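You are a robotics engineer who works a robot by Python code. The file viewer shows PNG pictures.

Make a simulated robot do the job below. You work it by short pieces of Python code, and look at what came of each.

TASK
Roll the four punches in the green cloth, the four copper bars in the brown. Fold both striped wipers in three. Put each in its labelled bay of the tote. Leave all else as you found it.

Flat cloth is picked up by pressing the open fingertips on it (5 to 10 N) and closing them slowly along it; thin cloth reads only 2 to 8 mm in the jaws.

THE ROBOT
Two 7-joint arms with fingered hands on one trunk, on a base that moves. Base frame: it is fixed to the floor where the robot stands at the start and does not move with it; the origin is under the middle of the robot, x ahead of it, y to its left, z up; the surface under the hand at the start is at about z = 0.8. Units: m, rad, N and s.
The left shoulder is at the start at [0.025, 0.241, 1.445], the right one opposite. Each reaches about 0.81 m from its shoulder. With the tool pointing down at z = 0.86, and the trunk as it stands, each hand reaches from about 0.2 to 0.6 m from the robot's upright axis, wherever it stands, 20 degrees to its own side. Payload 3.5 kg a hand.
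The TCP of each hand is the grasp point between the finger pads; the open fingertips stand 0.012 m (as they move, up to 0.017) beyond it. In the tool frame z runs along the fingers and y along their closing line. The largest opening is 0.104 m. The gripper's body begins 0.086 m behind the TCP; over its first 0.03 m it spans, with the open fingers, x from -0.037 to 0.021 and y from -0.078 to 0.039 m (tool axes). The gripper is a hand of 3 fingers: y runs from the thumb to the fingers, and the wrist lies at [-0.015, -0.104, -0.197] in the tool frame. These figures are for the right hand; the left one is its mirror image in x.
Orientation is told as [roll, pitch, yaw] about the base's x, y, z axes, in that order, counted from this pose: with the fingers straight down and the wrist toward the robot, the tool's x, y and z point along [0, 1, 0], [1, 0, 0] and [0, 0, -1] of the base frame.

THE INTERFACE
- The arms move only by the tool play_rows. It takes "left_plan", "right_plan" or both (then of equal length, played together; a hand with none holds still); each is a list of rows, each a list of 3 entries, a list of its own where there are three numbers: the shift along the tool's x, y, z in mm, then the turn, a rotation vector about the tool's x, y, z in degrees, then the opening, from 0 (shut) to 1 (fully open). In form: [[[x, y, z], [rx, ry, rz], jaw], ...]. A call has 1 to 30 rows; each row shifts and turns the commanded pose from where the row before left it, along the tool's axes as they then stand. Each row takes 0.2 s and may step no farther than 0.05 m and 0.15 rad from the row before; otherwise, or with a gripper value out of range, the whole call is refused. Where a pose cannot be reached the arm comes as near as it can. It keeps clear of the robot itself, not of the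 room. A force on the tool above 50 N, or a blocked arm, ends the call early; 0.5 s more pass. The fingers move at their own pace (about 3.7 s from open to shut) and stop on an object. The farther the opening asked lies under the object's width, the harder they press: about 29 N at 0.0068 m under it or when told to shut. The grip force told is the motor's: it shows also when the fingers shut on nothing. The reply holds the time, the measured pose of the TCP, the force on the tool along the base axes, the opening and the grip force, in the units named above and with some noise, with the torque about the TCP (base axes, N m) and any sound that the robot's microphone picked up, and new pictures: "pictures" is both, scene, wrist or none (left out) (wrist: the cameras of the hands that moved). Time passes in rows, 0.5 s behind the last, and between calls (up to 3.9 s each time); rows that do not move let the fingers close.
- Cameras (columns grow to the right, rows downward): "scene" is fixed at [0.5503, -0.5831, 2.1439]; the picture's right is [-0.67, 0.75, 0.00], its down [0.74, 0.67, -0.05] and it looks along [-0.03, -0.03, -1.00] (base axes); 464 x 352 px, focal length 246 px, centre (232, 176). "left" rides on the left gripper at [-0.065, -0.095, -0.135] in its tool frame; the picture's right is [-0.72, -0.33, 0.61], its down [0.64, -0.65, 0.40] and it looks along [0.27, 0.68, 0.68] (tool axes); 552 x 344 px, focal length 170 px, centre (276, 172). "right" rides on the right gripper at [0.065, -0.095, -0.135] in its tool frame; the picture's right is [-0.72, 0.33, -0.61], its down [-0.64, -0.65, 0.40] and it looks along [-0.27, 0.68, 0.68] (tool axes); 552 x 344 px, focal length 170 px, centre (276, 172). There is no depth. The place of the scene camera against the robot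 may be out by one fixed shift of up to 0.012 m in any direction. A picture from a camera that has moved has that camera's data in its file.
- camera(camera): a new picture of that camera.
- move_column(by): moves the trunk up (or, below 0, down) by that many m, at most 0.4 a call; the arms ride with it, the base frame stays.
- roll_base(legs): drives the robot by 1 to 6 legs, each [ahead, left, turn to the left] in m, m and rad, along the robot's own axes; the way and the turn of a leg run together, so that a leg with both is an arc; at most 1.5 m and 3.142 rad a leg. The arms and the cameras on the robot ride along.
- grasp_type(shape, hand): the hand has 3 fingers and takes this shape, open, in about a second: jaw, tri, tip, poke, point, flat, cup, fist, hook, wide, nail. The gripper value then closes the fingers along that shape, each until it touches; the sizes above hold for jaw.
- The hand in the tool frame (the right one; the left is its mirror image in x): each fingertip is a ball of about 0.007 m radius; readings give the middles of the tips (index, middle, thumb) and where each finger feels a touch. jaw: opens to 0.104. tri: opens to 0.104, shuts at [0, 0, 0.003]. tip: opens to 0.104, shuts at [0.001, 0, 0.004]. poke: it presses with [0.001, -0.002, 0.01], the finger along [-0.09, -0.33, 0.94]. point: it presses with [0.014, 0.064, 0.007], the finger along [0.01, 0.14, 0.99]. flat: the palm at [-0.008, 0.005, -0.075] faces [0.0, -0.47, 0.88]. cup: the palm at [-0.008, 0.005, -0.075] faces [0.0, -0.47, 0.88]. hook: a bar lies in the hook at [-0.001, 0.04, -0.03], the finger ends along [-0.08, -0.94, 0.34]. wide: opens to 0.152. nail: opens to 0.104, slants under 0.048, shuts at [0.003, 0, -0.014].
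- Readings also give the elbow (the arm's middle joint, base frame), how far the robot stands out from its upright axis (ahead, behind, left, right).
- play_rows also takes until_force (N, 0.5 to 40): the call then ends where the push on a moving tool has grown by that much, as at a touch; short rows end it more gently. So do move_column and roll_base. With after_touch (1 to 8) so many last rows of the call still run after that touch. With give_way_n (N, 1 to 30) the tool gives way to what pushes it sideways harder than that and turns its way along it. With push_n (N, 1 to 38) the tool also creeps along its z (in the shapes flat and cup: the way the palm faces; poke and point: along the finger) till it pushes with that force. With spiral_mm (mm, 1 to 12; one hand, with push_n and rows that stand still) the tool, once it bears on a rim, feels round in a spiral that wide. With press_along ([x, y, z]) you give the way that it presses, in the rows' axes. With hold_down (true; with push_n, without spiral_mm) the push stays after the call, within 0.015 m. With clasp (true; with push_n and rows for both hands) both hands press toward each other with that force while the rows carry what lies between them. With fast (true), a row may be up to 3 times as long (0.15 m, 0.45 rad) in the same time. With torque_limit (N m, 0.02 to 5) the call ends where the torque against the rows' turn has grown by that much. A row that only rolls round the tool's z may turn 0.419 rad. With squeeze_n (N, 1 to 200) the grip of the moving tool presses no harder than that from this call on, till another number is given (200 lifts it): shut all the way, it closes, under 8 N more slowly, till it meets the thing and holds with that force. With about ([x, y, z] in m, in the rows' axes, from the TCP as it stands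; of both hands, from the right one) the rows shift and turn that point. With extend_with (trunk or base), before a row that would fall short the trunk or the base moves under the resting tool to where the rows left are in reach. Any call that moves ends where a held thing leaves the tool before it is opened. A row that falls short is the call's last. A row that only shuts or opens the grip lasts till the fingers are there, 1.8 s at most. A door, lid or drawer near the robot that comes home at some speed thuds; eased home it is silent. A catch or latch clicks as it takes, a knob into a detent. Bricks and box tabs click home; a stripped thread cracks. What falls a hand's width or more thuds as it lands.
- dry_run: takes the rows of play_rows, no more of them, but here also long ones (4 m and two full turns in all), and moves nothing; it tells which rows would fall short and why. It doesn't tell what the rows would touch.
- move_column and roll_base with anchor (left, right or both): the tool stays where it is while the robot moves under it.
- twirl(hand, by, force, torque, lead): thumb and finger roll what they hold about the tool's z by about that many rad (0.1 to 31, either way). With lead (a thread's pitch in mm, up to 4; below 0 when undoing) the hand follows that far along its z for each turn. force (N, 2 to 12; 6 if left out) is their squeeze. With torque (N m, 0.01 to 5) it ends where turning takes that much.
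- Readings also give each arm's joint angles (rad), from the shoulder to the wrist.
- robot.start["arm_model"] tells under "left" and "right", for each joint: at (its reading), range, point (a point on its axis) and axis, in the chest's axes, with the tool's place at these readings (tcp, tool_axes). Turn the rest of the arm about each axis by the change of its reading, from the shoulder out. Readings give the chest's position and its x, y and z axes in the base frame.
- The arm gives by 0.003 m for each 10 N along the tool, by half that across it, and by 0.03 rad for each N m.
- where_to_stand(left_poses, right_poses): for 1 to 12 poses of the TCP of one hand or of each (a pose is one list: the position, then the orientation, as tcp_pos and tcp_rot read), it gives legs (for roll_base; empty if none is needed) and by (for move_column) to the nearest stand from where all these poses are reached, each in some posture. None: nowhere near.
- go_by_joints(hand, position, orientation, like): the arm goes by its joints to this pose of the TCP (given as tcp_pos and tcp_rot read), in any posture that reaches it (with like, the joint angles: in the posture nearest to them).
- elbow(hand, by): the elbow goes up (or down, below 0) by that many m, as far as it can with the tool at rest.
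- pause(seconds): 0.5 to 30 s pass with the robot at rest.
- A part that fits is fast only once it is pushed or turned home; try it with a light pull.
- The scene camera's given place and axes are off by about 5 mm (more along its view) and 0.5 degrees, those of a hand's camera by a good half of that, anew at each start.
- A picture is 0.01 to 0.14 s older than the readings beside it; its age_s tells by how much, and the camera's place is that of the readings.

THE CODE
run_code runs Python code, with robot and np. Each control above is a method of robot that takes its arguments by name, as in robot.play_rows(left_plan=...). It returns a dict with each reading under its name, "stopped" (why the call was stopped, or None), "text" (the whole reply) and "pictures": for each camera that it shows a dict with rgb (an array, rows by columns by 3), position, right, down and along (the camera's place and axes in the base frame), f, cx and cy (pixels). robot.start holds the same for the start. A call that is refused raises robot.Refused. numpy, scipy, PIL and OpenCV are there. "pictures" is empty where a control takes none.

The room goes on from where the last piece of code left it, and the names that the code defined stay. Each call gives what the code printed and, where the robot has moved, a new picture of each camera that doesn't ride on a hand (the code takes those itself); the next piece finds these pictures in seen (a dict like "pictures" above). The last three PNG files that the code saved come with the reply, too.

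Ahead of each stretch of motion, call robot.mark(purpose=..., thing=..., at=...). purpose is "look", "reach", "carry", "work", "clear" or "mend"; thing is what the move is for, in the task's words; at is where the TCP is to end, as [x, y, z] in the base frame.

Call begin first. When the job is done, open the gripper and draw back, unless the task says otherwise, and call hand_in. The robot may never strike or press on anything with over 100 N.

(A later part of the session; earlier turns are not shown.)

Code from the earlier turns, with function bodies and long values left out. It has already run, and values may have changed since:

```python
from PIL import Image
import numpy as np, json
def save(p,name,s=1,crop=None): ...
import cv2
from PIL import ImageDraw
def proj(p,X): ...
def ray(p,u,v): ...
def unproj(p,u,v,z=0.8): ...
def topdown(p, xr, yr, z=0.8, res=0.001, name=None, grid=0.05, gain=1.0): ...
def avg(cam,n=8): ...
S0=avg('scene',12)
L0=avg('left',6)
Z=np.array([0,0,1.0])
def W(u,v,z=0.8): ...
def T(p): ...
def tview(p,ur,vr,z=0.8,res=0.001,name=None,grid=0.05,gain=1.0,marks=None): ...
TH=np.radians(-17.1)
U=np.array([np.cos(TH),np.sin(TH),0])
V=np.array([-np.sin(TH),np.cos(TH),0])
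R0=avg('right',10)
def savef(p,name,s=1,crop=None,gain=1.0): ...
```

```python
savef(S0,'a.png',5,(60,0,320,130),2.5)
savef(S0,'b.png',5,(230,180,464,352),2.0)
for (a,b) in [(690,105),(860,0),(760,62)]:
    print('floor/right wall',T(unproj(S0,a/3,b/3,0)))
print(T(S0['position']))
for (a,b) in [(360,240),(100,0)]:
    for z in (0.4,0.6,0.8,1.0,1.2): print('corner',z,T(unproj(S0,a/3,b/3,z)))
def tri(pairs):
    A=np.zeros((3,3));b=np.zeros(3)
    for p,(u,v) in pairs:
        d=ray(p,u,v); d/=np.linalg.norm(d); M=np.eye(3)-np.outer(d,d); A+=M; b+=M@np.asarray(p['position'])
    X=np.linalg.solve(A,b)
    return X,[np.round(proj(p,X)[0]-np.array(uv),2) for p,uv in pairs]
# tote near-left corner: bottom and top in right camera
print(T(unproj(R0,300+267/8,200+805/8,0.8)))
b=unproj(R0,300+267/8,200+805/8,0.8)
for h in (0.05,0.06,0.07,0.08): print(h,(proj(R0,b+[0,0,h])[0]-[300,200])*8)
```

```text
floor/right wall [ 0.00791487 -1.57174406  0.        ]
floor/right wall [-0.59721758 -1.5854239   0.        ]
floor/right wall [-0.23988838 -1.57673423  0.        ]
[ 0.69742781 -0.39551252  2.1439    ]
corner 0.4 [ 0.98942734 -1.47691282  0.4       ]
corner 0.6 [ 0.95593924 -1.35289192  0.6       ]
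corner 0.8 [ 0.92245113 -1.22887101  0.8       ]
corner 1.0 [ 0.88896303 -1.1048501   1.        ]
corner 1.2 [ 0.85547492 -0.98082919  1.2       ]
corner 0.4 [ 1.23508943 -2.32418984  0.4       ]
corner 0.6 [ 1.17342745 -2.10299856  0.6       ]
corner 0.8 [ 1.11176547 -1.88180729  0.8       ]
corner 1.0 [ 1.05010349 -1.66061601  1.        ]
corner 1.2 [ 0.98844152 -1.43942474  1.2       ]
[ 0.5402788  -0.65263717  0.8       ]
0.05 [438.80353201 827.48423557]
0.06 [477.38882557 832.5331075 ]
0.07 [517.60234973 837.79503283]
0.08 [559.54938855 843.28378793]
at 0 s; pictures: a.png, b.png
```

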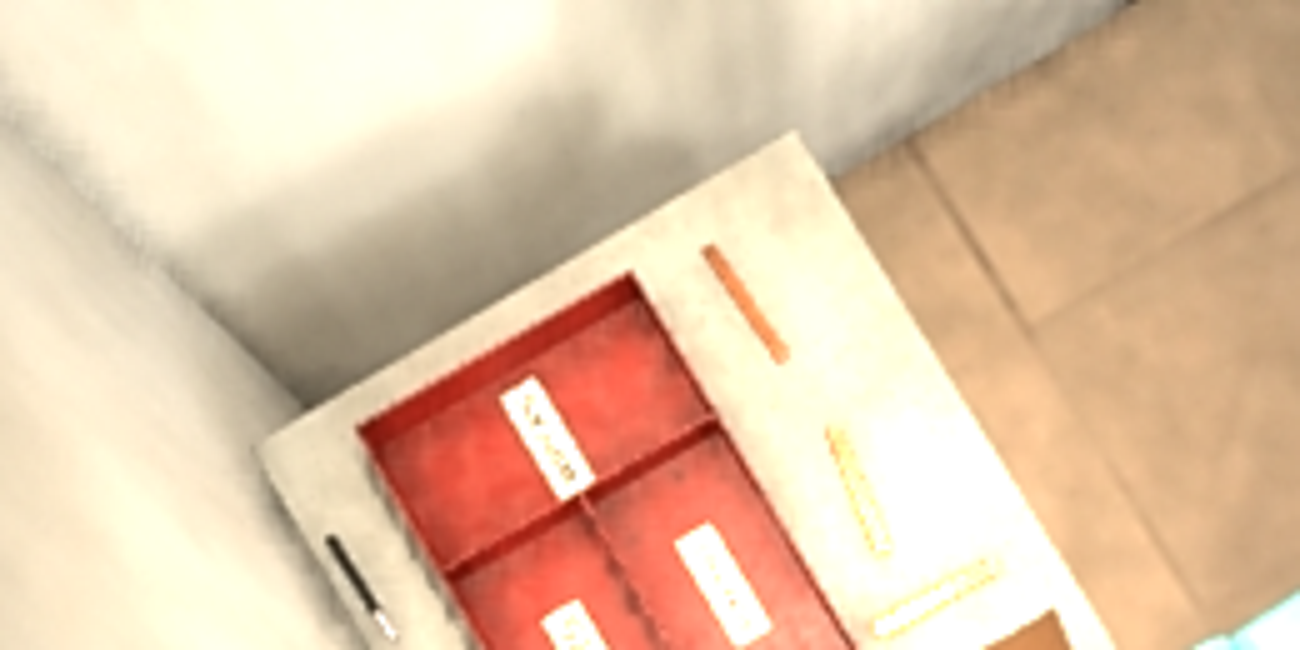

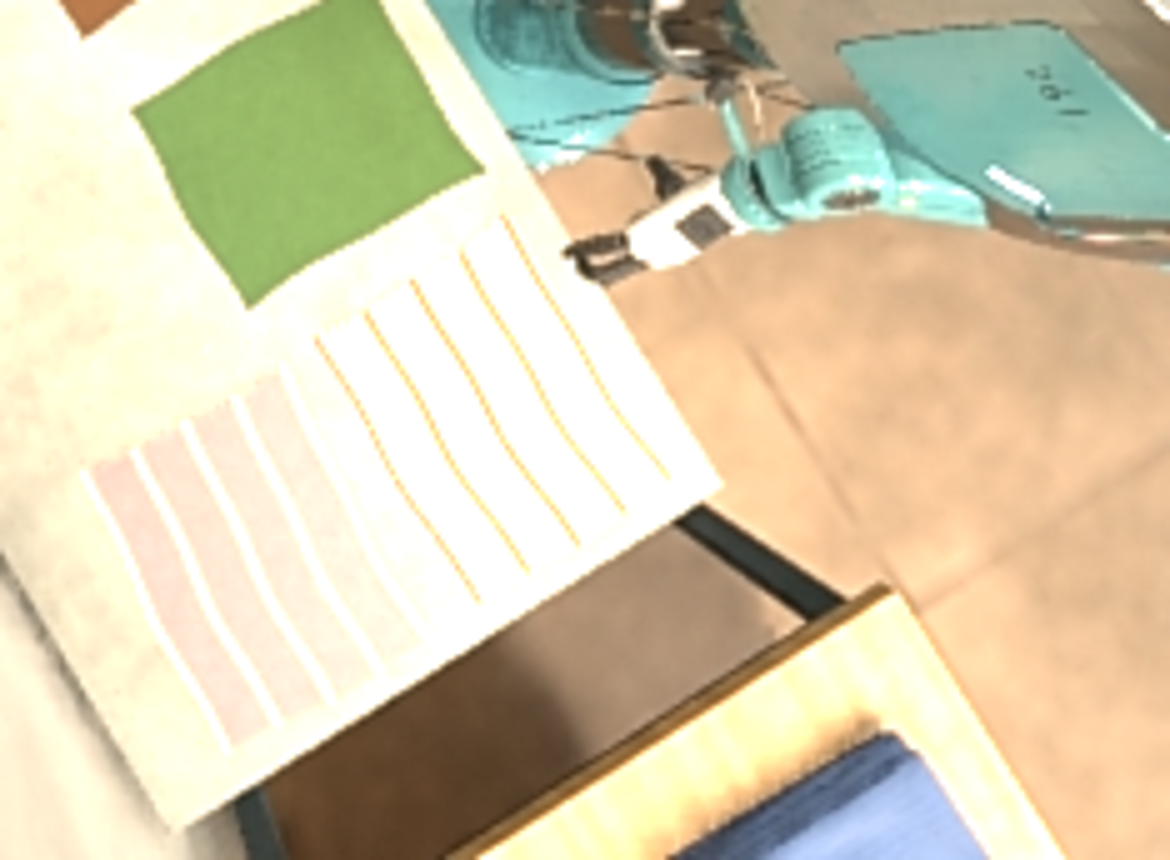

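```python
from scipy.spatial.transform import Rotation as Rot
from scipy.optimize import least_squares
AM=robot.start['arm_model']
R00=np.array([[0,1,0],[1,0,0],[0,0,-1.0]]).T
def rpy2R(r): return Rot.from_euler('xyz',r).as_matrix()@R00
def R2rpy(Rm): return Rot.from_matrix(Rm@R00.T).as_euler('xyz')
def fk(hand,q,full=False):
    m=AM[hand]; Rm=np.eye(3); t=np.zeros(3); pts=[]
    for i in range(7):
        a=np.array(m['axis'][i]); a=a/np.linalg.norm(a); p=np.array(m['point'][i])
        pts.append(Rm@p+t)
        Ri=Rot.from_rotvec(a*(q[i]-m['at'][i])).as_matrix()
        t=Rm@(p-Ri@p)+t; Rm=Rm@Ri
    P=Rm@np.array(m['tcp'])+t; A=Rm@np.array(m['tool_axes']).T
    return (P,A,pts) if full else (P,A)
img=np.clip(S0['rgb']*1.6,0,255).astype(np.uint8)
s=6; x0,y0=290,70
I=Image.fromarray(img).crop((x0,y0,464,260)).resize(((464-x0)*s,190*s),Image.BICUBIC); d=ImageDraw.Draw(I)
for z in np.arange(0,1.6,0.1):
    uv=(proj(S0,[0,0,z])[0]-[x0,y0])*s; d.ellipse([uv[0]-3,uv[1]-3,uv[0]+3,uv[1]+3],fill='yellow'); d.text((uv[0],uv[1]+5),f'{z:.1f}',fill='yellow')
for z,r in [(0.25,0.24),(0.8,0.07),(1.1,0.1)]:
    a=np.linspace(0,2*np.pi,60); uv=(proj(S0,np.stack([r*np.cos(a),r*np.sin(a),z+0*a],-1))[0]-[x0,y0])*s
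    d.line([tuple(x) for x in uv],fill='magenta')
I.save('a.png')
try:
    import numba; print('numba')
except Exception as e: print(e)
import shutil; print(shutil.which('gcc'))
```

```text
No module named 'numba'
None
at 0 s; pictures: a.png
```

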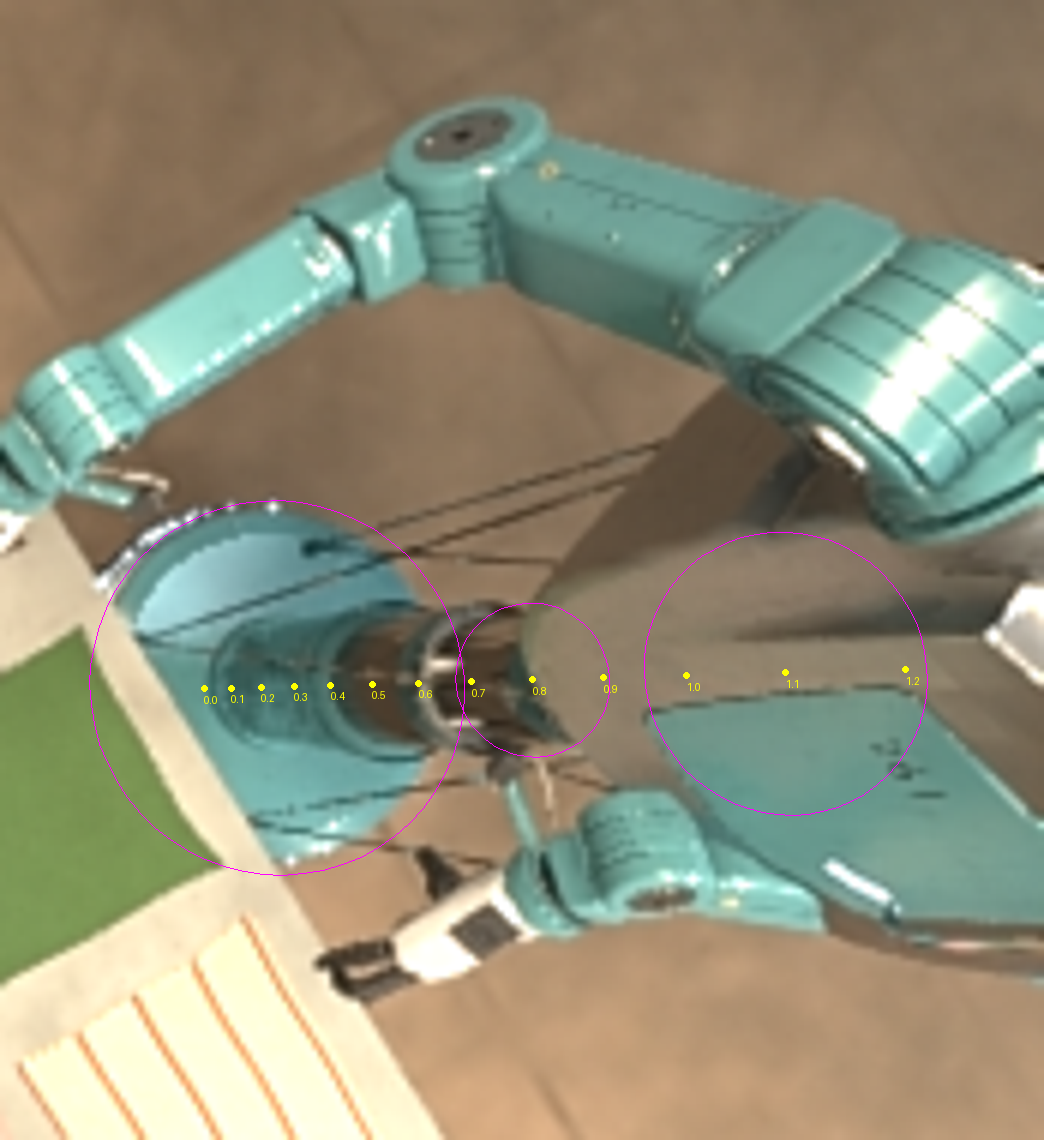

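```python
from scipy.interpolate import PchipInterpolator
ST=dict(robot.start); LOG=[]
def upd(r):
    global ST
    for k,v in r.items():
        if k!='pictures': ST[k]=v
    LOG.append({k:v for k,v in r.items() if k!='pictures'})
    return r
def cur(h): return np.array(ST[h+'_tcp_pos'],float), rpy2R(ST[h+'_tcp_rot'])
def Rt(yaw=0,pitch=0,roll=0):
    return (Rot.from_euler('z',TH+np.radians(yaw))*Rot.from_euler('y',np.radians(pitch))*Rot.from_euler('x',np.radians(roll))).as_matrix()@R00
def ypr(Rm): return np.round(Rot.from_matrix(Rot.from_euler('z',-TH).as_matrix()@Rm@R00.T).as_euler('ZYX',degrees=True),1)
JAW={'left':1.0,'right':1.0}
def show(r=None,hands=('left','right')):
    if r is not None: print('stopped:',r.get('stopped'),'clock',r.get('clock'))
    for h in hands:
        p,Rm=cur(h); print(h,'uvz',np.round(T(p),4),'ypr',ypr(Rm),'F',np.round(T(ST[h+'_contact_force']),1),'w',ST[h+'_gripper_width'],'g',ST[h+'_grip_force'],'elbow',np.round(T(ST[h+'_elbow']),2))
def poses2rows(p0,R0_,poses):
    rows=[];p,Rm=p0,R0_
    for (q,Q,j) in poses:
        rows.append([[float(x) for x in Rm.T@(q-p)*1000],[float(x) for x in np.degrees(Rot.from_matrix(Rm.T@Q).as_rotvec())],float(np.clip(j,0,1))]); p,Rm=q,Q
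    return rows
def plan(wps,step=0.035,rstep=7.0,ease=1.5,starts=None,nmin=1,jlead=True):
    # wps: {hand:[(uvz,R or None,jaw or None),...]} in bench axes
    hs=list(wps); n=len(wps[hs[0]]); D={}
    for h in hs:
        p0,Ra=(starts[h][:2] if starts else cur(h)); P=[p0];Rs=[Ra];J=[starts[h][2] if starts else JAW[h]]
        for w in wps[h]:
            P.append(W(*w[0]) if w[0] is not None else P[-1]); Rs.append(w[1] if w[1] is not None else Rs[-1]); J.append(w[2] if w[2] is not None else J[-1])
        D[h]=(np.array(P),Rs,np.array(J))
    seg=np.zeros(n)
    for h in hs:
        P,Rs,J=D[h]
        for i in range(n): seg[i]=max(seg[i],np.linalg.norm(P[i+1]-P[i])/step,np.degrees(Rot.from_matrix(Rs[i].T@Rs[i+1]).magnitude())/rstep,0.05)
    s=np.r_[0,np.cumsum(seg)]; sd=np.linspace(0,s[-1],400); F={}; dl=np.full(399,1e-5)
    for h in hs:
        P,Rs,J=D[h]; Rm=Rs[len(Rs)//2]
        rv=np.array([Rot.from_matrix(Rm.T@x).as_rotvec() for x in Rs])
        fp=PchipInterpolator(s,np.array([T(x) for x in P])); fr=PchipInterpolator(s,rv); F[h]=(fp,fr,Rm,J)
        dp=np.linalg.norm(np.diff(fp(sd),axis=0),axis=1)/step; rr=Rot.from_rotvec(fr(sd)); dr=np.degrees((rr[:-1].inv()*rr[1:]).magnitude())/rstep
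        dl=np.maximum(dl,np.maximum(dp,dr))
    Lc=np.r_[0,np.cumsum(dl)]; N=max(nmin,int(np.ceil(Lc[-1]+ease)))
    k=np.arange(N)+0.5; vel=np.minimum(1,np.minimum(k,N-k)/max(ease,1e-3)); 
    while Lc[-1]/vel.sum()>1.0:
        N+=1; k=np.arange(N)+0.5; vel=np.minimum(1,np.minimum(k,N-k)/max(ease,1e-3))
    sk=np.interp(np.cumsum(vel)/vel.sum()*Lc[-1],Lc,sd); sk[-1]=s[-1]
    out={};PO={}
    for h in hs:
        fp,fr,Rm,J=F[h]; poses=[(W(*fp(x)),Rm@Rot.from_rotvec(fr(x)).as_matrix(),np.interp(x,s,J)) for x in sk]
        out[h]=poses2rows(D[h][0][0],D[h][1][0],poses); PO[h]=poses
    return out,PO
def play(rows,**kw):
    n=len(next(iter(rows.values()))); r=None
    for i in range(0,n,30):
        a={h+'_plan':rows[h][i:i+30] for h in rows}
        r=upd(robot.play_rows(**a,**kw))
        for h in rows: JAW[h]=a[h+'_plan'][-1][2]
        if r['stopped']: break
    return r
def dry(rows):
    n=len(next(iter(rows.values()))); k=int(np.ceil(n/30))
    if k>1:
        rows={h:merge(rows[h],k) for h in rows}
    return robot.dry_run(**{h+'_plan':rows[h] for h in rows})
def merge(rows,k):
    p=np.zeros(3);Rm=np.eye(3);po=[]
    for r in rows:
        p=p+Rm@np.array(r[0])/1000; Rm=Rm@Rot.from_rotvec(np.radians(r[1])).as_matrix(); po.append((p,Rm,r[2]))
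    po=po[::-1][::k][::-1]; return poses2rows(np.zeros(3),np.eye(3),po)
def go(wps,step=0.035,rstep=7.0,ease=1.5,nmin=1,**kw):
    rows,_=plan(wps,step,rstep,ease,nmin=nmin); return play(rows,**kw)
def stand_now():
    x,y,hd=ST['robot x, y, heading']; t=T([x,y,0]); return t[0],t[1],np.degrees(hd-TH),ST['chest position'][2]
def chest_of(st):
    u,v,psi,z=st; return W(u,v,z), Rot.from_euler('z',TH+np.radians(psi)).as_matrix()
def ik(h,st,p,Rm,q0=None,wreg=0.002):
    c,C=chest_of(st); pl=C.T@(p-c); Rl=C.T@Rm
    rg=np.array(AM[h]['range']); q0=np.clip(np.array(ST[h+'_joint angles']) if q0 is None else q0,rg[:,0]+0.03,rg[:,1]-0.03)
    def f(q):
        P,A=fk(h,q); return np.r_[(P-pl),0.2*Rot.from_matrix(A@Rl.T).as_rotvec(),wreg*(q-q0)]
    s=least_squares(f,q0,bounds=(rg[:,0]+0.02,rg[:,1]-0.02),xtol=1e-5,ftol=1e-7,max_nfev=60)
    P,A,pts=fk(h,s.x,True)
    return s.x,np.linalg.norm(s.fun[:6]),T(c+C@pts[3]),pts
def reach(h,st,uvz,Rm):
    c,C=chest_of(st); sh=c+C@np.array([0.02,0.2405 if h=='left' else -0.2405,0]); wr=W(*uvz)+Rm@np.array([-0.015 if h=='right' else 0.015,-0.104,-0.197])
    return np.linalg.norm(wr-sh), C.T@(wr-c)
# rods from scene picture
def fit_rod(p,uv0,z=0.807,half=0.1,dark=True,res=0.001):
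    im=tview(p,(uv0[0]-half,uv0[0]+half),(uv0[1]-half,uv0[1]+half),z=z,res=res,grid=0).astype(float)
    g=im.mean(2) if dark else -(im[...,0]-im[...,2])
    bg=np.median(g); from scipy import ndimage as ni
    m=g<bg-(0.3*bg if dark else 22); lab,n=ni.label(m)
    c=int(half/res); idx=np.argwhere(m); k=np.argmin(((idx-c)**2).sum(1)); m=lab==lab[tuple(idx[k])]
    ij=np.argwhere(m); pts=np.c_[uv0[0]+half-ij[:,0]*res,uv0[1]+half-ij[:,1]*res]; cm=pts.mean(0); w,vv=np.linalg.eigh(np.cov((pts-cm).T)); ax=vv[:,1]*np.sign(vv[1,1])
    return np.round(cm,4),round(np.degrees(np.arctan2(-ax[0],ax[1])),1),np.round(np.sqrt(12*w),4)
for nm,c in dict(p1=(0.97,-1.02),p2=(0.9,-0.46),p3=(0.787,-0.385),p4=(0.711,-0.51)).items(): print(nm,fit_rod(S0,c,half=0.07))
for nm,c in dict(b1=(0.94,-0.71),b2=(0.43,-0.665),b3=(0.443,-0.81),b4=(0.44,-1.06)).items(): print(nm,fit_rod(S0,c,half=0.09,dark=False))
for st in [(0.08,-0.28,35,1.225),(0.08,-0.22,40,1.225),(0.06,-0.25,45,1.225),(0.08,-0.2,30,1.195)]:
    print(st)
    for nm,uvz,Rm in [('p4',(0.71,-0.50,0.81),Rt(0)),('p3',(0.787,-0.38,0.81),Rt(14)),('p2',(0.9,-0.455,0.81),Rt(14,-10)),('put',(0.43,-0.14,0.81),Rt(0)),('puthi',(0.43,-0.14,0.88),Rt(0))]:
        q,e,el,_=ik('right',st,W(*uvz),Rm); d,wr=reach('right',st,uvz,Rm); print('  ',nm,np.round(q,2),round(e,4),np.round(el,2),round(d,3),np.round(wr,2))
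```

```text
p1 (array([ 0.9695, -1.0255]), np.float64(1.3), array([0.0139, 0.0994]))
p2 (array([ 0.8975, -0.4689]), np.float64(14.4), array([0.0129, 0.0993]))
p3 (array([ 0.7857, -0.3981]), np.float64(14.6), array([0.0128, 0.1005]))
p4 (array([ 0.7116, -0.5145]), np.float64(-2.1), array([0.0131, 0.1007]))
b1 (array([ 0.939 , -0.7137]), np.float64(5.8), array([0.0169, 0.1395]))
b2 (array([ 0.4348, -0.6707]), np.float64(88.1), array([0.0286, 0.1529]))
b3 (array([ 0.4449, -0.8144]), np.float64(-9.1), array([0.0262, 0.1517]))
b4 (array([ 0.4414, -1.057 ]), np.float64(3.1), array([0.0163, 0.1394]))
(0.08, -0.28, 35, 1.225)
   p4 [-0.01  0.45  0.45  1.66  0.27 -1.21  0.25] 0.0 [ 0.34 -0.57  0.96] 0.434 [ 0.3  -0.49 -0.22]
   p3 [ 0.41  0.44  0.18  1.23  0.27 -1.09  0.07] 0.0 [ 0.42 -0.5   0.99] 0.507 [ 0.42 -0.46 -0.22]
   p2 [ 0.92  0.59  0.18  0.22  0.64 -0.49 -0.6 ] 0.0046 [ 0.51 -0.48  1.1 ] 0.589 [ 0.44 -0.58 -0.24]
   put [-0.13 -0.38 -0.41  1.87 -0.9  -1.44  0.82] 0.0001 [ 0.16 -0.37  0.95] 0.39 [ 0.27 -0.04 -0.22]
   puthi [-0.03 -0.38 -0.48  2.03 -0.91 -1.68  0.71] 0.0001 [ 0.18 -0.35  0.95] 0.356 [ 0.27 -0.04 -0.15]
(0.08, -0.22, 40, 1.225)
   p4 [-0.24  0.53  0.68  1.66  0.47 -1.13  0.18] 0.0 [ 0.33 -0.55  0.98] 0.435 [ 0.21 -0.56 -0.22]
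   p3 [ 0.17  0.61  0.33  1.34  0.47 -1.07  0.05] 0.0 [ 0.42 -0.49  0.99] 0.492 [ 0.34 -0.54 -0.22]
   p2 [ 0.75  0.77  0.32  0.28  0.84 -0.58 -0.77] 0.001 [ 0.51 -0.45  1.09] 0.584 [ 0.35 -0.66 -0.24]
   put [-0.33 -0.38 -0.26  2.14 -0.87 -1.35  0.69] 0.0001 [ 0.12 -0.34  0.95] 0.33 [ 0.23 -0.11 -0.22]
   puthi [-0.24 -0.38 -0.35  2.31 -0.91 -1.6   0.57] 0.0001 [ 0.14 -0.32  0.95] 0.289 [ 0.23 -0.11 -0.15]
(0.06, -0.25, 45, 1.225)
   p4 [-0.26  0.52  0.74  1.65  0.44 -1.14  0.22] 0.0 [ 0.33 -0.56  0.98] 0.436 [ 0.2  -0.57 -0.22]
   p3 [ 0.15  0.64  0.38  1.31  0.47 -1.06  0.09] 0.0 [ 0.42 -0.5   1.  ] 0.496 [ 0.33 -0.57 -0.22]
   p2 [ 0.74  0.82  0.34  0.23  0.85 -0.54 -0.76] 0.0028 [ 0.51 -0.46  1.1 ] 0.587 [ 0.32 -0.68 -0.24]
   put [-0.24 -0.38 -0.19  2.09 -0.86 -1.39  0.72] 0.0001 [ 0.13 -0.35  0.95] 0.342 [ 0.26 -0.12 -0.22]
   puthi [-0.14 -0.38 -0.27  2.25 -0.9  -1.63  0.6 ] 0.0001 [ 0.15 -0.33  0.95] 0.303 [ 0.26 -0.12 -0.15]
(0.08, -0.2, 30, 1.195)
   p4 [-0.    0.62  0.44  1.6   0.47 -1.2   0.17] 0.0 [ 0.33 -0.55  0.96] 0.447 [ 0.3  -0.54 -0.19]
   p3 [ 0.45  0.53  0.16  1.22  0.43 -1.13 -0.04] 0.0 [ 0.42 -0.47  0.98] 0.509 [ 0.42 -0.5  -0.19]
   p2 [ 0.98  0.64  0.18  0.2   0.72 -0.56 -0.74] 0.0144 [ 0.5  -0.45  1.09] 0.601 [ 0.45 -0.61 -0.21]
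   put [-0.27 -0.38 -0.37  2.16 -0.84 -1.43  0.56] 0.0001 [ 0.11 -0.32  0.92] 0.326 [ 0.24 -0.08 -0.19]
   puthi [-0.14 -0.38 -0.46  2.3  -0.88 -1.7   0.46] 0.0001 [ 0.14 -0.3   0.92] 0.291 [ 0.24 -0.08 -0.12]
at 0 s; pictures: none, as the robot has not moved
```

```python
def leg_to(u,v,psi,frm=None):
    if frm is None: x,y,hd=ST['robot x, y, heading']
    else: x,y,_=W(frm[0],frm[1]); hd=TH+np.radians(frm[2])
    d=(W(u,v,0)-[x,y,0])[:2]; c,s=np.cos(hd),np.sin(hd); d=np.array([c*d[0]+s*d[1],-s*d[0]+c*d[1]])
    th=TH+np.radians(psi)-hd
    if abs(th)>1e-4:
        M=np.array([[np.sin(th),-(1-np.cos(th))],[1-np.cos(th),np.sin(th)]])/th; d=np.linalg.solve(M,d)
    return [float(d[0]),float(d[1]),float(th)]
def body(x,y,z,st=None):
    st=st or stand_now(); c,C=chest_of(st); p=c+C@np.array([x,y,0]); p[2]=z; return tuple(T(p))
print('cart',[np.round(T(unproj(S0,1222/3,893/3,z)),2) for z in (0.7,0.8,0.9)])
st=(0.09,-0.33,55,1.195)
for nm,uvz,Rm in [('p4',(0.71,-0.51,0.81),Rt(0)),('p3',(0.787,-0.39,0.81),Rt(14)),('p2',(0.9,-0.465,0.81),Rt(14,-10)),('put',(0.43,-0.15,0.81),Rt(0)),('puthi',(0.43,-0.15,0.88),Rt(0))]:
    q,e,el,_=ik('right',st,W(*uvz),Rm); d,wr=reach('right',st,uvz,Rm); print('  ',nm,np.round(q,2),round(e,4),np.round(el,2),round(d,3),np.round(wr,2))
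robot.mark(purpose='reach',thing='punches',at=list(W(0.70,-0.51,0.92)))
r=upd(robot.roll_base(legs=[leg_to(0.09,-0.33,55)])); show(r); print(stand_now()); print(r['text'])
```

```text
cart [array([0.16, 0.67, 0.7 ]), array([0.2 , 0.59, 0.8 ]), array([0.24, 0.52, 0.9 ])]
   p4 [-0.4   0.33  0.92  1.98  0.35 -1.31  0.31] 0.0 [ 0.35 -0.59  0.93] 0.368 [ 0.14 -0.53 -0.19]
   p3 [-0.09  0.58  0.58  1.66  0.38 -1.24  0.28] 0.0 [ 0.44 -0.55  0.95] 0.435 [ 0.26 -0.55 -0.19]
   p2 [-0.01  0.79  0.6   1.14  0.64 -0.81 -0.01] 0.0 [ 0.5  -0.56  0.99] 0.52 [ 0.24 -0.66 -0.21]
   put [-0.14 -0.37 -0.28  2.08 -0.97 -1.62  0.88] 0.0001 [ 0.2  -0.4   0.92] 0.344 [ 0.27 -0.1  -0.19]
   puthi [-0.02 -0.38 -0.34  2.22 -1.03 -1.84  0.73] 0.0001 [ 0.21 -0.37  0.92] 0.311 [ 0.27 -0.1  -0.12]
stopped: None clock 3.3
left uvz [ 0.2809 -0.1176  0.9535] ypr [54.6  0.   0. ] F [-0.8 -0.6  0.2] w 0.1037 g 0.1 elbow [-0.07 -0.16  1.14]
right uvz [ 0.661  -0.3541  0.9503] ypr [54.7  0.1 -0. ] F [-0.2  0.2  0.3] w 0.1037 g 0.0 elbow [ 0.39 -0.6   1.2 ]
(np.float64(0.09239373607890534), np.float64(-0.32311652315129535), np.float64(54.57143980155584), 1.4449)
clock: 3.3
left_tcp_pos: [0.2339, -0.195, 0.9535]
left_tcp_rot: [0.0, 0.0, 0.655]
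left_contact_force: [-0.9, -0.3, 0.2]
left_ft_torque: [0.02, -0.09, 0.0]
left_gripper_width: 0.1037
left_grip_force: 0.1
left_shape: jaw
left_fingertips: [[-0.0061, 0.0575, 0.0023], [0.0107, 0.0586, 0.0036], [0.0004, -0.0594, 0.0025]]
left_joint angles: [0.038, 0.047, -1.08, 1.731, -0.527, -1.396, 1.098]
left_elbow: [-0.113, -0.131, 1.143]
right_tcp_pos: [0.5277, -0.5328, 0.9503]
right_tcp_rot: [0.0, 0.002, 0.656]
right_contact_force: [-0.1, 0.2, 0.3]
right_ft_torque: [-0.06, 0.0, -0.01]
right_gripper_width: 0.1037
right_grip_force: 0.0
right_shape: jaw
right_fingertips: [[0.0062, 0.0583, 0.003], [-0.0112, 0.0586, 0.0045], [0.0001, -0.0588, 0.0023]]
right_joint angles: [-0.403, 0.527, 0.4, 1.681, 0.848, -0.852, -0.379]
right_elbow: [0.192, -0.692, 1.201]
trunk travel left (down, up): [-0.539, 0.215]
robot x, y, heading: [-0.0067, -0.336, 0.654]
stands out: [0.38, 0.24, 0.3, 0.54]
chest position: [-0.0056, -0.338, 1.4449]
chest axes: [[0.7922, 0.6101, -0.0137], [-0.6102, 0.7923, 0.0004], [0.0111, 0.008, 0.9999]]
at 3 s; pictures: scene
```

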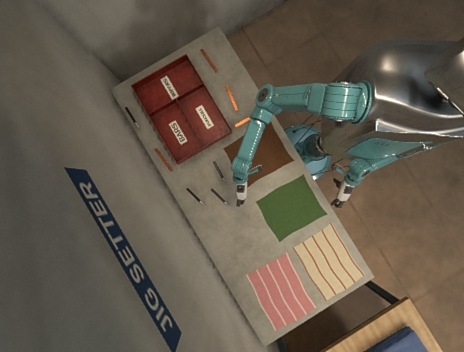

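```python
S1=avg('scene',6); L1=avg('left',4); R1=avg('right',4)
savef(S1,'a.png',4,(200,20,464,250),1.6); savef(L1,'b.png',2,None,1.5); savef(R1,'c.png',2,None,1.3)
```

```text
at 3 s; pictures: a.png, b.png, c.png
```

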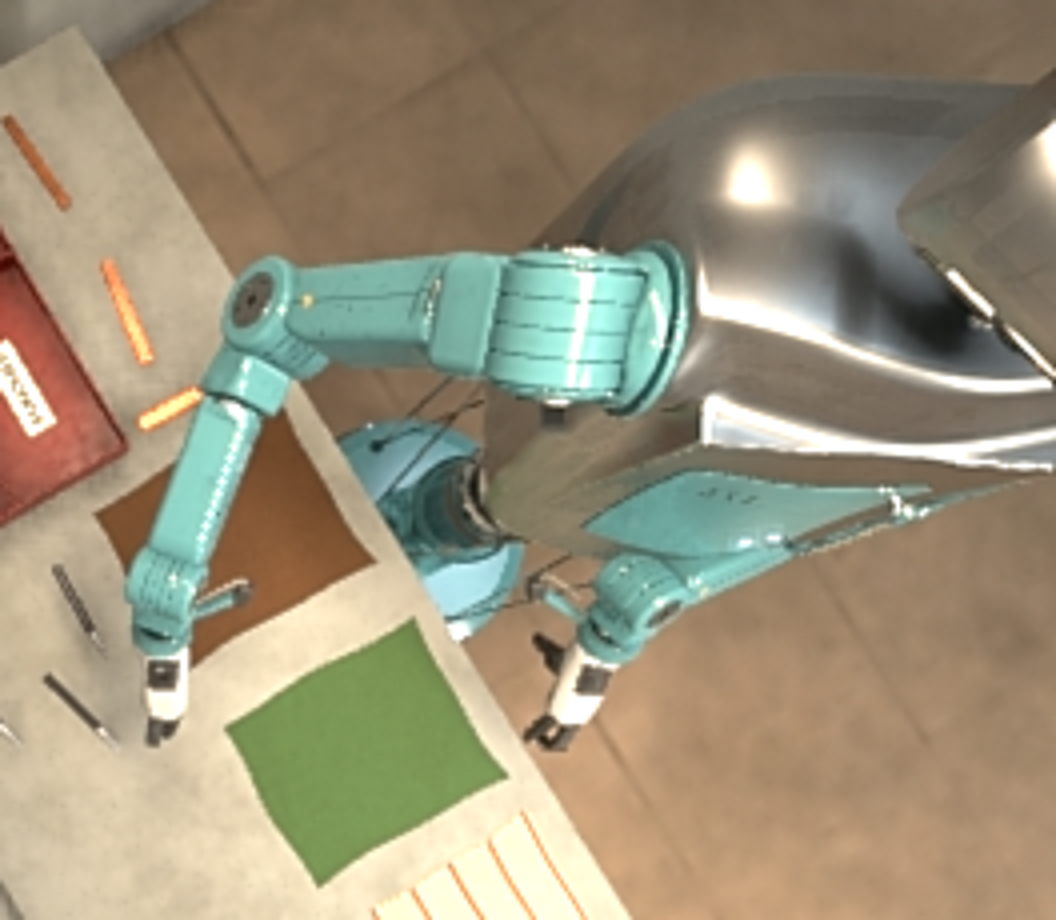

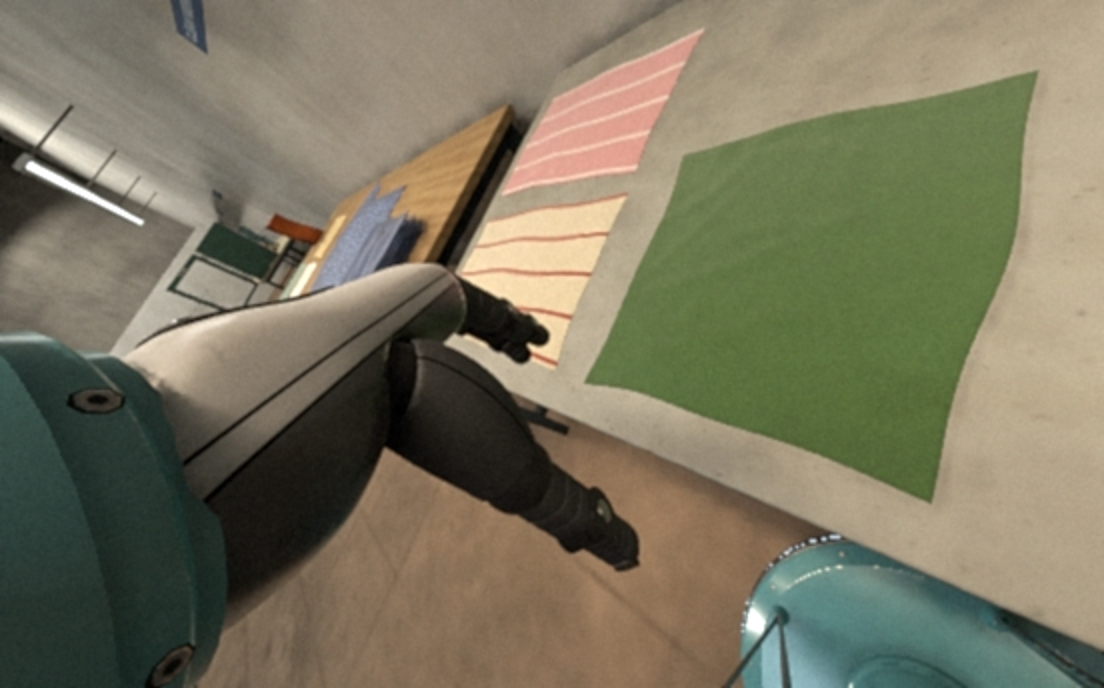

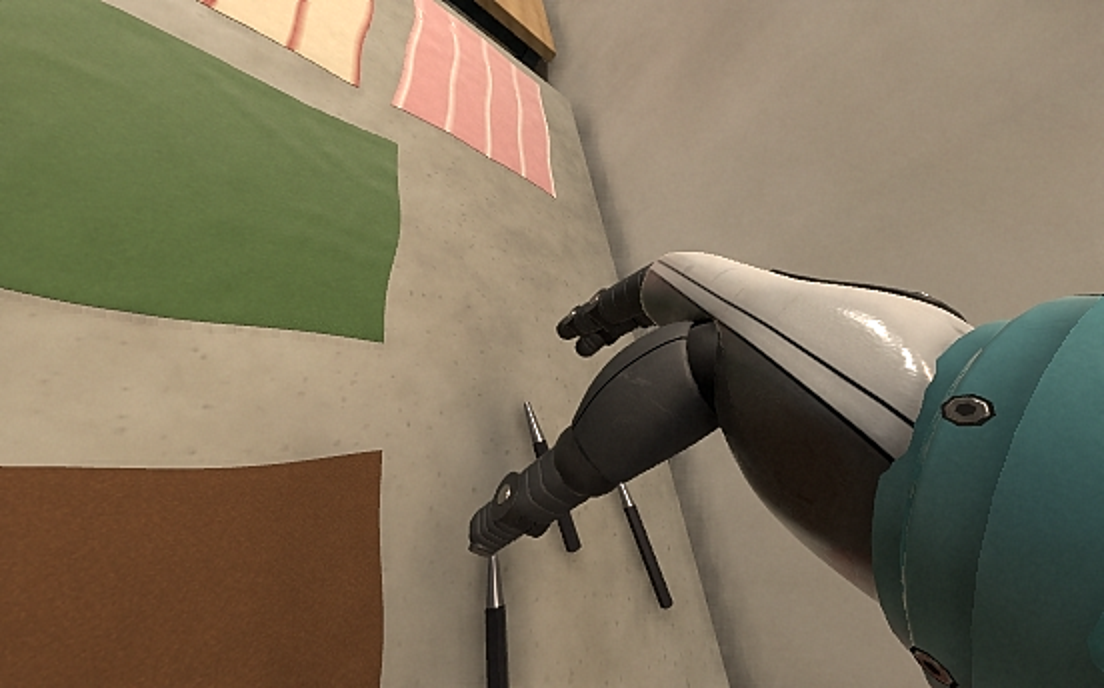

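```python
print(np.round(body(0.42,0.27,0.96),3))
tview(R1,(0.6,1.0),(-0.65,-0.25),z=0.807,res=0.0005,name='c.png',gain=1.3,marks=[(0.8975,-0.4689),(0.7857,-0.3981),(0.7116,-0.5145)])
rows,_=plan({'left':[(body(0.42,0.27,0.96),Rt(55),1.0)],'right':[((0.705,-0.51,0.89),Rt(-2),0.40)]})
print(len(rows['left']),dry(rows)['text'])
```

```text
[0.116 0.176 0.96 ]
12 every row is in reach
left fingertips at the last pose, as now bent (base frame): [[0.212, 0.165, 0.957], [0.202, 0.179, 0.956], [0.116, 0.098, 0.958]]
right fingertips at the last pose, as now bent (base frame): [[0.58, -0.708, 0.887], [0.576, -0.724, 0.886], [0.468, -0.675, 0.888]]
at 3 s; pictures: scene, c.png
```

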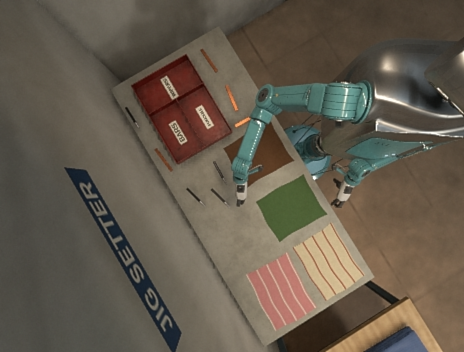

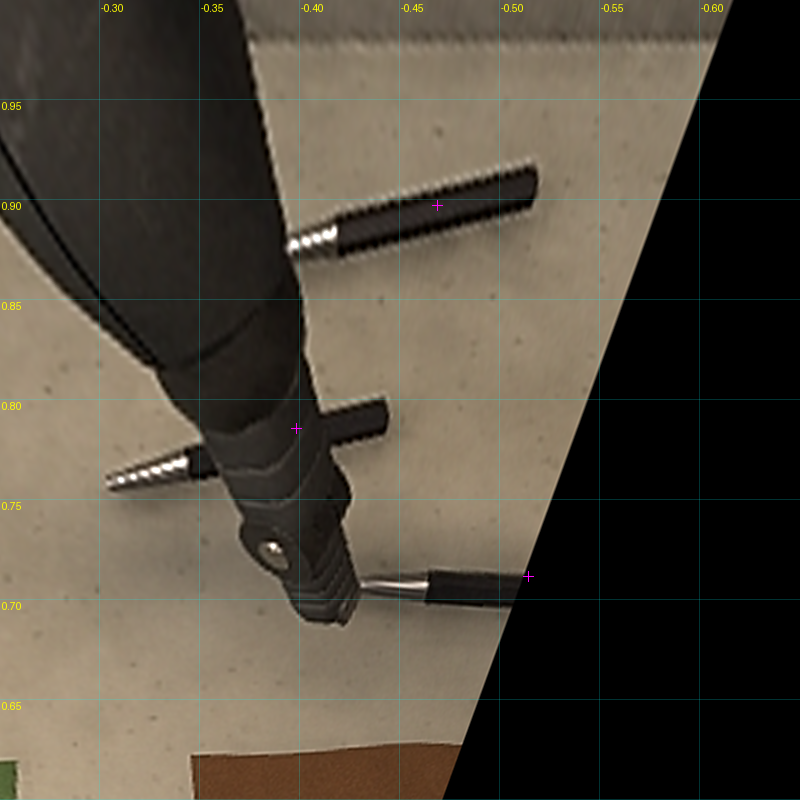

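```python
robot.mark(purpose='reach',thing='first punch',at=list(W(0.705,-0.508,0.81)))
rows,_=plan({'left':[(body(0.42,0.27,0.96),Rt(55),1.0)],'right':[((0.705,-0.508,0.89),Rt(-2),0.36)]})
r=play(rows); show(r)
r=upd(robot.move_column(by=-0.25,anchor='both')); show(r); print(r['text'])
R2=avg('right',4); savef(R2,'a.png',2,None,1.3)
tview(R2,(0.6,1.0),(-0.65,-0.25),z=0.807,res=0.0005,name='c.png',gain=1.3,marks=[(0.8975,-0.4689),(0.7857,-0.3981),(0.7116,-0.5145)])
```

```text
stopped: None clock 6.1
left uvz [0.116  0.1761 0.9601] ypr [55.1  0.   0. ] F [-1.  -0.2 -0.3] w 0.1037 g 0.1 elbow [-0.21 -0.01  1.22]
right uvz [ 0.7052 -0.5079  0.8897] ypr [-1.8 -0.1  0.2] F [-1.   0.6 -0.1] w 0.0343 g 0.0 elbow [ 0.33 -0.54  1.16]
stopped: None clock 10.4
left uvz [0.1154 0.1757 0.9607] ypr [55.1  0.   0. ] F [-0.4 -0.1 -0.8] w 0.1037 g 0.1 elbow [-0.21  0.09  1.05]
right uvz [ 0.7051 -0.5074  0.8906] ypr [-1.7 -0.2  0.2] F [-1.1  0.1  0. ] w 0.0359 g 0.0 elbow [ 0.37 -0.59  0.95]
clock: 10.4
left_tcp_pos: [0.162, 0.134, 0.9607]
left_tcp_rot: [0.0, 0.0, 0.663]
left_contact_force: [-0.4, 0.0, -0.8]
left_ft_torque: [0.02, -0.07, 0.0]
left_gripper_width: 0.1037
left_grip_force: 0.1
left_shape: jaw
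left_fingertips: [[-0.0061, 0.0575, 0.0023], [0.0107, 0.0586, 0.0036], [0.0004, -0.0594, 0.0025]]
left_joint angles: [0.557, 0.998, -0.391, 2.423, 0.735, -1.63, 0.883]
left_elbow: [-0.178, 0.146, 1.046]
right_tcp_pos: [0.5247, -0.6923, 0.8906]
right_tcp_rot: [0.004, -0.003, -0.328]
right_contact_force: [-1.0, 0.4, 0.0]
right_ft_torque: [-0.05, -0.13, -0.01]
right_gripper_width: 0.0359
right_grip_force: 0.0
right_shape: jaw
right_fingertips: [[0.0066, 0.0244, 0.004], [-0.0112, 0.0263, 0.0041], [0.0002, -0.0259, 0.0026]]
right_joint angles: [-0.38, 0.374, 1.141, 2.213, 0.534, -1.546, 0.333]
right_elbow: [0.176, -0.671, 0.951]
trunk travel left (down, up): [-0.289, 0.465]
robot x, y, heading: [-0.0065, -0.3364, 0.654]
stands out: [0.5, 0.24, 0.56, 0.67]
chest position: [0.0291, -0.311, 1.1957]
chest axes: [[0.7848, 0.6048, -0.1357], [-0.6104, 0.7921, 0.0], [0.1075, 0.0828, 0.9908]]
at 10 s; pictures: scene, a.png, c.png
```

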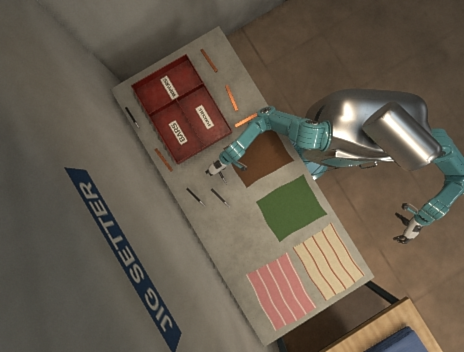

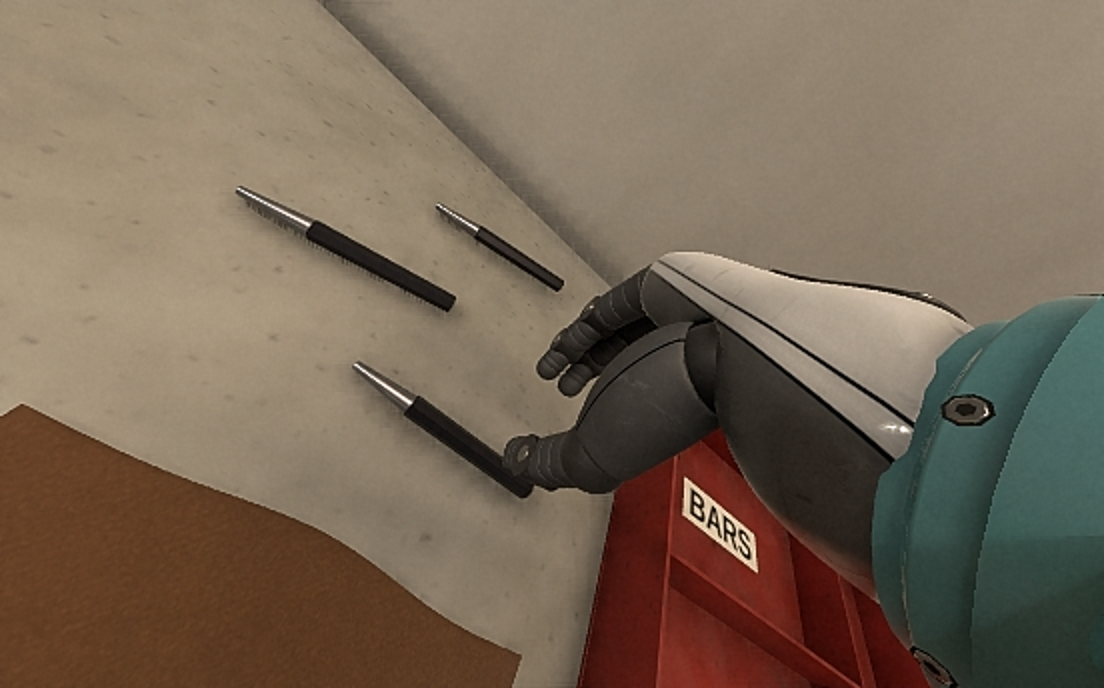

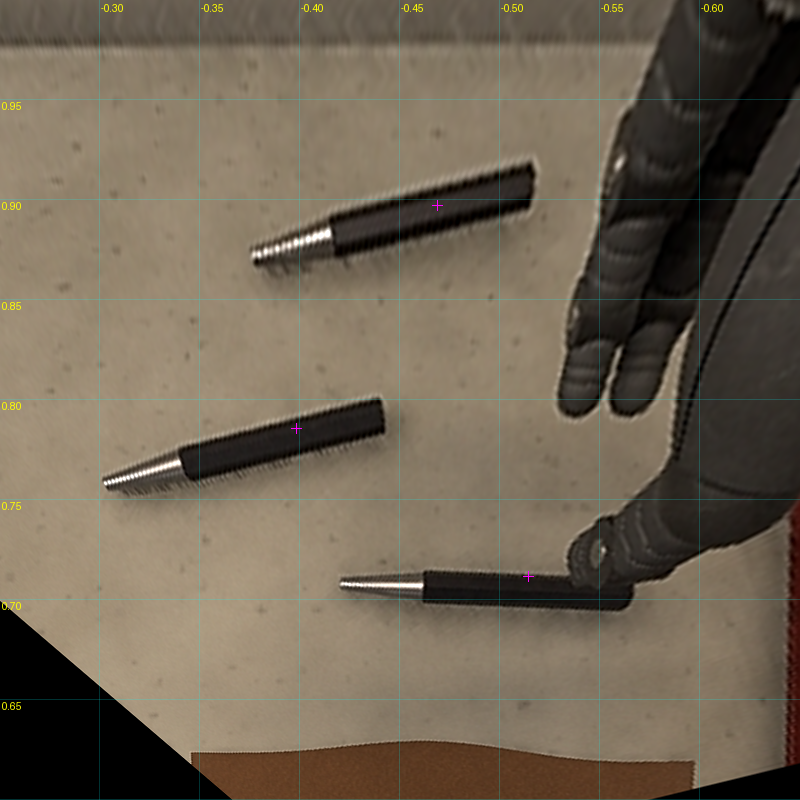

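```python
def chest_of(st):
    u,v,psi,z=st; d=1.445-z; Rz=Rot.from_euler('z',TH+np.radians(psi)).as_matrix()
    return W(u,v,z)+Rz@np.array([0.0074+0.148*d,0,0]), Rz@Rot.from_euler('y',0.0139+0.49*d).as_matrix()
def still(h,n,j): return [[[0,0,0],[0,0,0],float(j)] for _ in range(n)]
def down_rows(h,dist,step=0.003,j=None,Rm=None):
    Rm=cur(h)[1] if Rm is None else Rm; n=int(np.ceil(dist/step)); d=Rm.T@np.array([0,0,-dist/n])*1000
    return [[[float(x) for x in d],[0,0,0],JAW[h] if j is None else j] for _ in range(n)]
r=go({'right':[((0.7045,-0.508,0.822),Rt(-2),0.33)]},step=0.025); show(r,['right'])
r=play({'right':down_rows('right',0.018,0.002)},until_force=3); show(r,['right']); print(ST['right_fingertips'])
```

```text
stopped: None clock 11.9
right uvz [ 0.7041 -0.5082  0.8211] ypr [-2.3  0.1 -0.2] F [-0.5  0.9  0.7] w 0.0343 g 0.0 elbow [ 0.34 -0.57  0.94]
stopped: stopped in row 7 (right hand): the force on the tool changed by as much as was asked; the commanded pose now lies on the row's line, as far along as the tool got clock 13.8
right uvz [ 0.7045 -0.5082  0.8122] ypr [-2.2  0.1 -0.2] F [0.1 0.9 0.7] w 0.0346 g 0.0 elbow [ 0.34 -0.57  0.94]
[[0.006, 0.0249, 0.0049], [-0.0114, 0.0244, 0.0039], [0.0007, -0.0249, 0.0031]]
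at 14 s; pictures: scene
```

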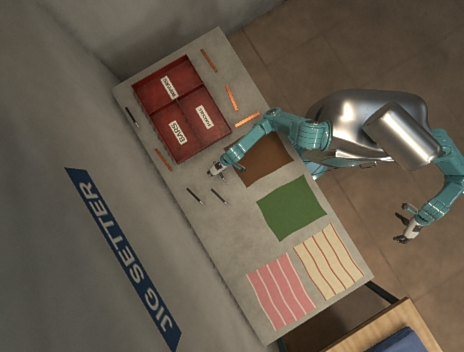

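```python
r=play({'right':still('right',1,0.0)},squeeze_n=15); show(r,['right']); print(r['text'])
R3=avg('right',3); savef(R3,'a.png',2,None,1.3)
```

```text
stopped: None clock 15.6
right uvz [ 0.7043 -0.5081  0.8122] ypr [-2.2  0.1 -0.1] F [-0.1  0.9  1. ] w 0.0081 g 14.8 elbow [ 0.33 -0.57  0.94]
clock: 15.6
left_tcp_pos: [0.162, 0.134, 0.96]
left_tcp_rot: [0.0, 0.0, 0.663]
left_contact_force: [-1.0, 0.1, -0.6]
left_mean force: [-0.74, 0.12, -0.84]
left_ft_torque: [0.0, -0.14, -0.01]
left_gripper_width: 0.1037
left_grip_force: 0.1
left_shape: jaw
left_fingertips: [[-0.0061, 0.0575, 0.0023], [0.0107, 0.0586, 0.0036], [0.0004, -0.0594, 0.0025]]
left_joint angles: [0.555, 0.997, -0.393, 2.421, 0.733, -1.628, 0.883]
left_elbow: [-0.178, 0.145, 1.046]
right_tcp_pos: [0.5238, -0.6927, 0.8122]
right_tcp_rot: [-0.002, 0.002, -0.337]
right_contact_force: [0.2, 0.9, 1.0]
right_mean force: [0.31, 0.76, 1.08]
right_ft_torque: [-0.01, 0.05, -0.01]
right_gripper_width: 0.0081
right_grip_force: 14.8
right_shape: jaw
right_fingertips: [[0.0055, 0.0102, 0.0042], [-0.0108, 0.0114, 0.0038], [0.0002, -0.0125, 0.0032]]
right_touch: [[0.0064, 0.006, 0.0046], [-0.0109, 0.006, 0.0034], [-0.0002, -0.0082, 0.0026]]
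right_joint angles: [-0.37, 0.251, 1.019, 2.072, 0.414, -1.306, 0.284]
right_elbow: [0.152, -0.644, 0.936]
right joints allow a turn about the tool's z of: [3.84, -3.665]
trunk travel left (down, up): [-0.29, 0.464]
robot x, y, heading: [-0.0066, -0.3364, 0.654]
stands out: [0.5, 0.24, 0.56, 0.66]
chest position: [0.029, -0.3109, 1.1957]
chest axes: [[0.7848, 0.6048, -0.1356], [-0.6104, 0.7921, -0.0001], [0.1074, 0.0829, 0.9908]]
at 16 s; pictures: scene, a.png
```

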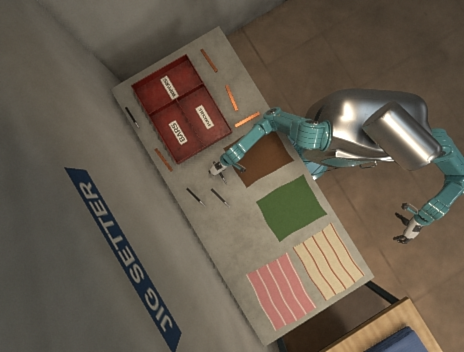

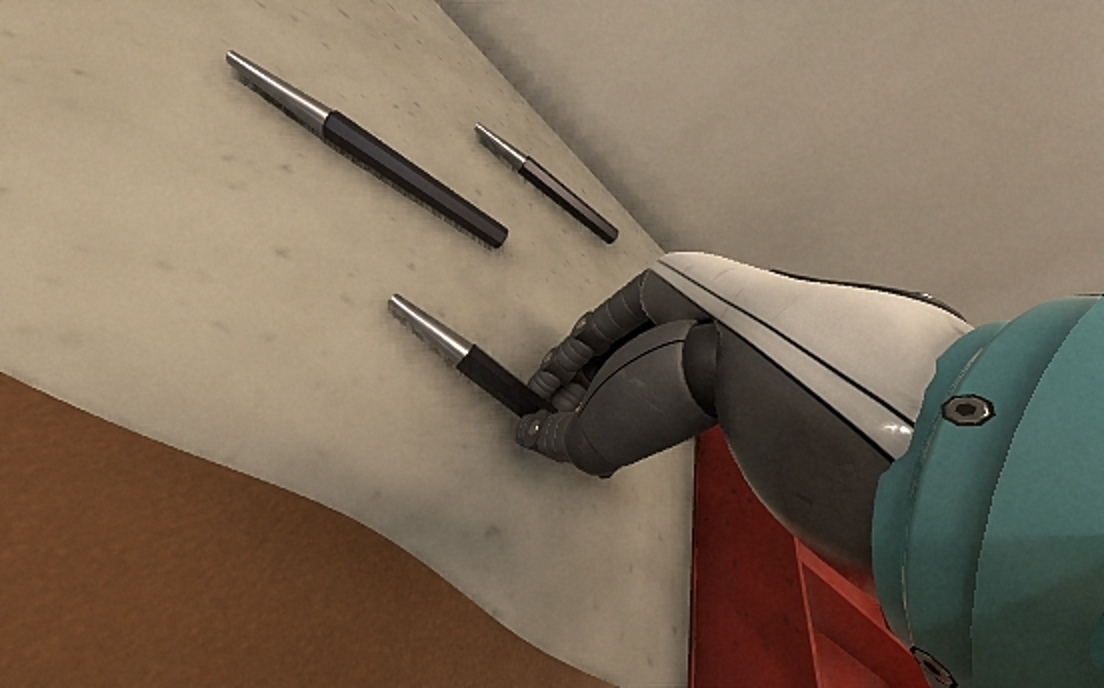

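```python
tview(R3,(0.65,0.85),(-0.60,-0.28),z=0.807,res=0.0003,name='c.png',gain=1.5,grid=0.02)
tview(L1,(0.28,0.68),(-0.32,0.06),z=0.801,res=0.0004,name='b.png',gain=1.5,grid=0.02)
rows,_=plan({'right':[((0.69,-0.49,0.865),Rt(-2),0),((0.46,-0.18,0.865),Rt(0),0),((0.415,-0.14,0.825),Rt(0),0)]},step=0.035)
print(len(rows['right']),dry(rows)['text'])
```

```text
17 right hand would fall short: row 6, 7, 8, 9, 10, 11, 12, 13, 14, 15 (row 6: joint 4 at its end (1 is at the shoulder); short by 0.008 m and 0.0 rad; another posture of the arm reaches the last pose; with extend_with the robot looks for a place from which the rows are in reach)
right fingertips at the last pose, as now bent (base frame): [[0.367, -0.254, 0.821], [0.363, -0.27, 0.821], [0.343, -0.252, 0.822]]
at 16 s; pictures: scene, c.png, b.png
```

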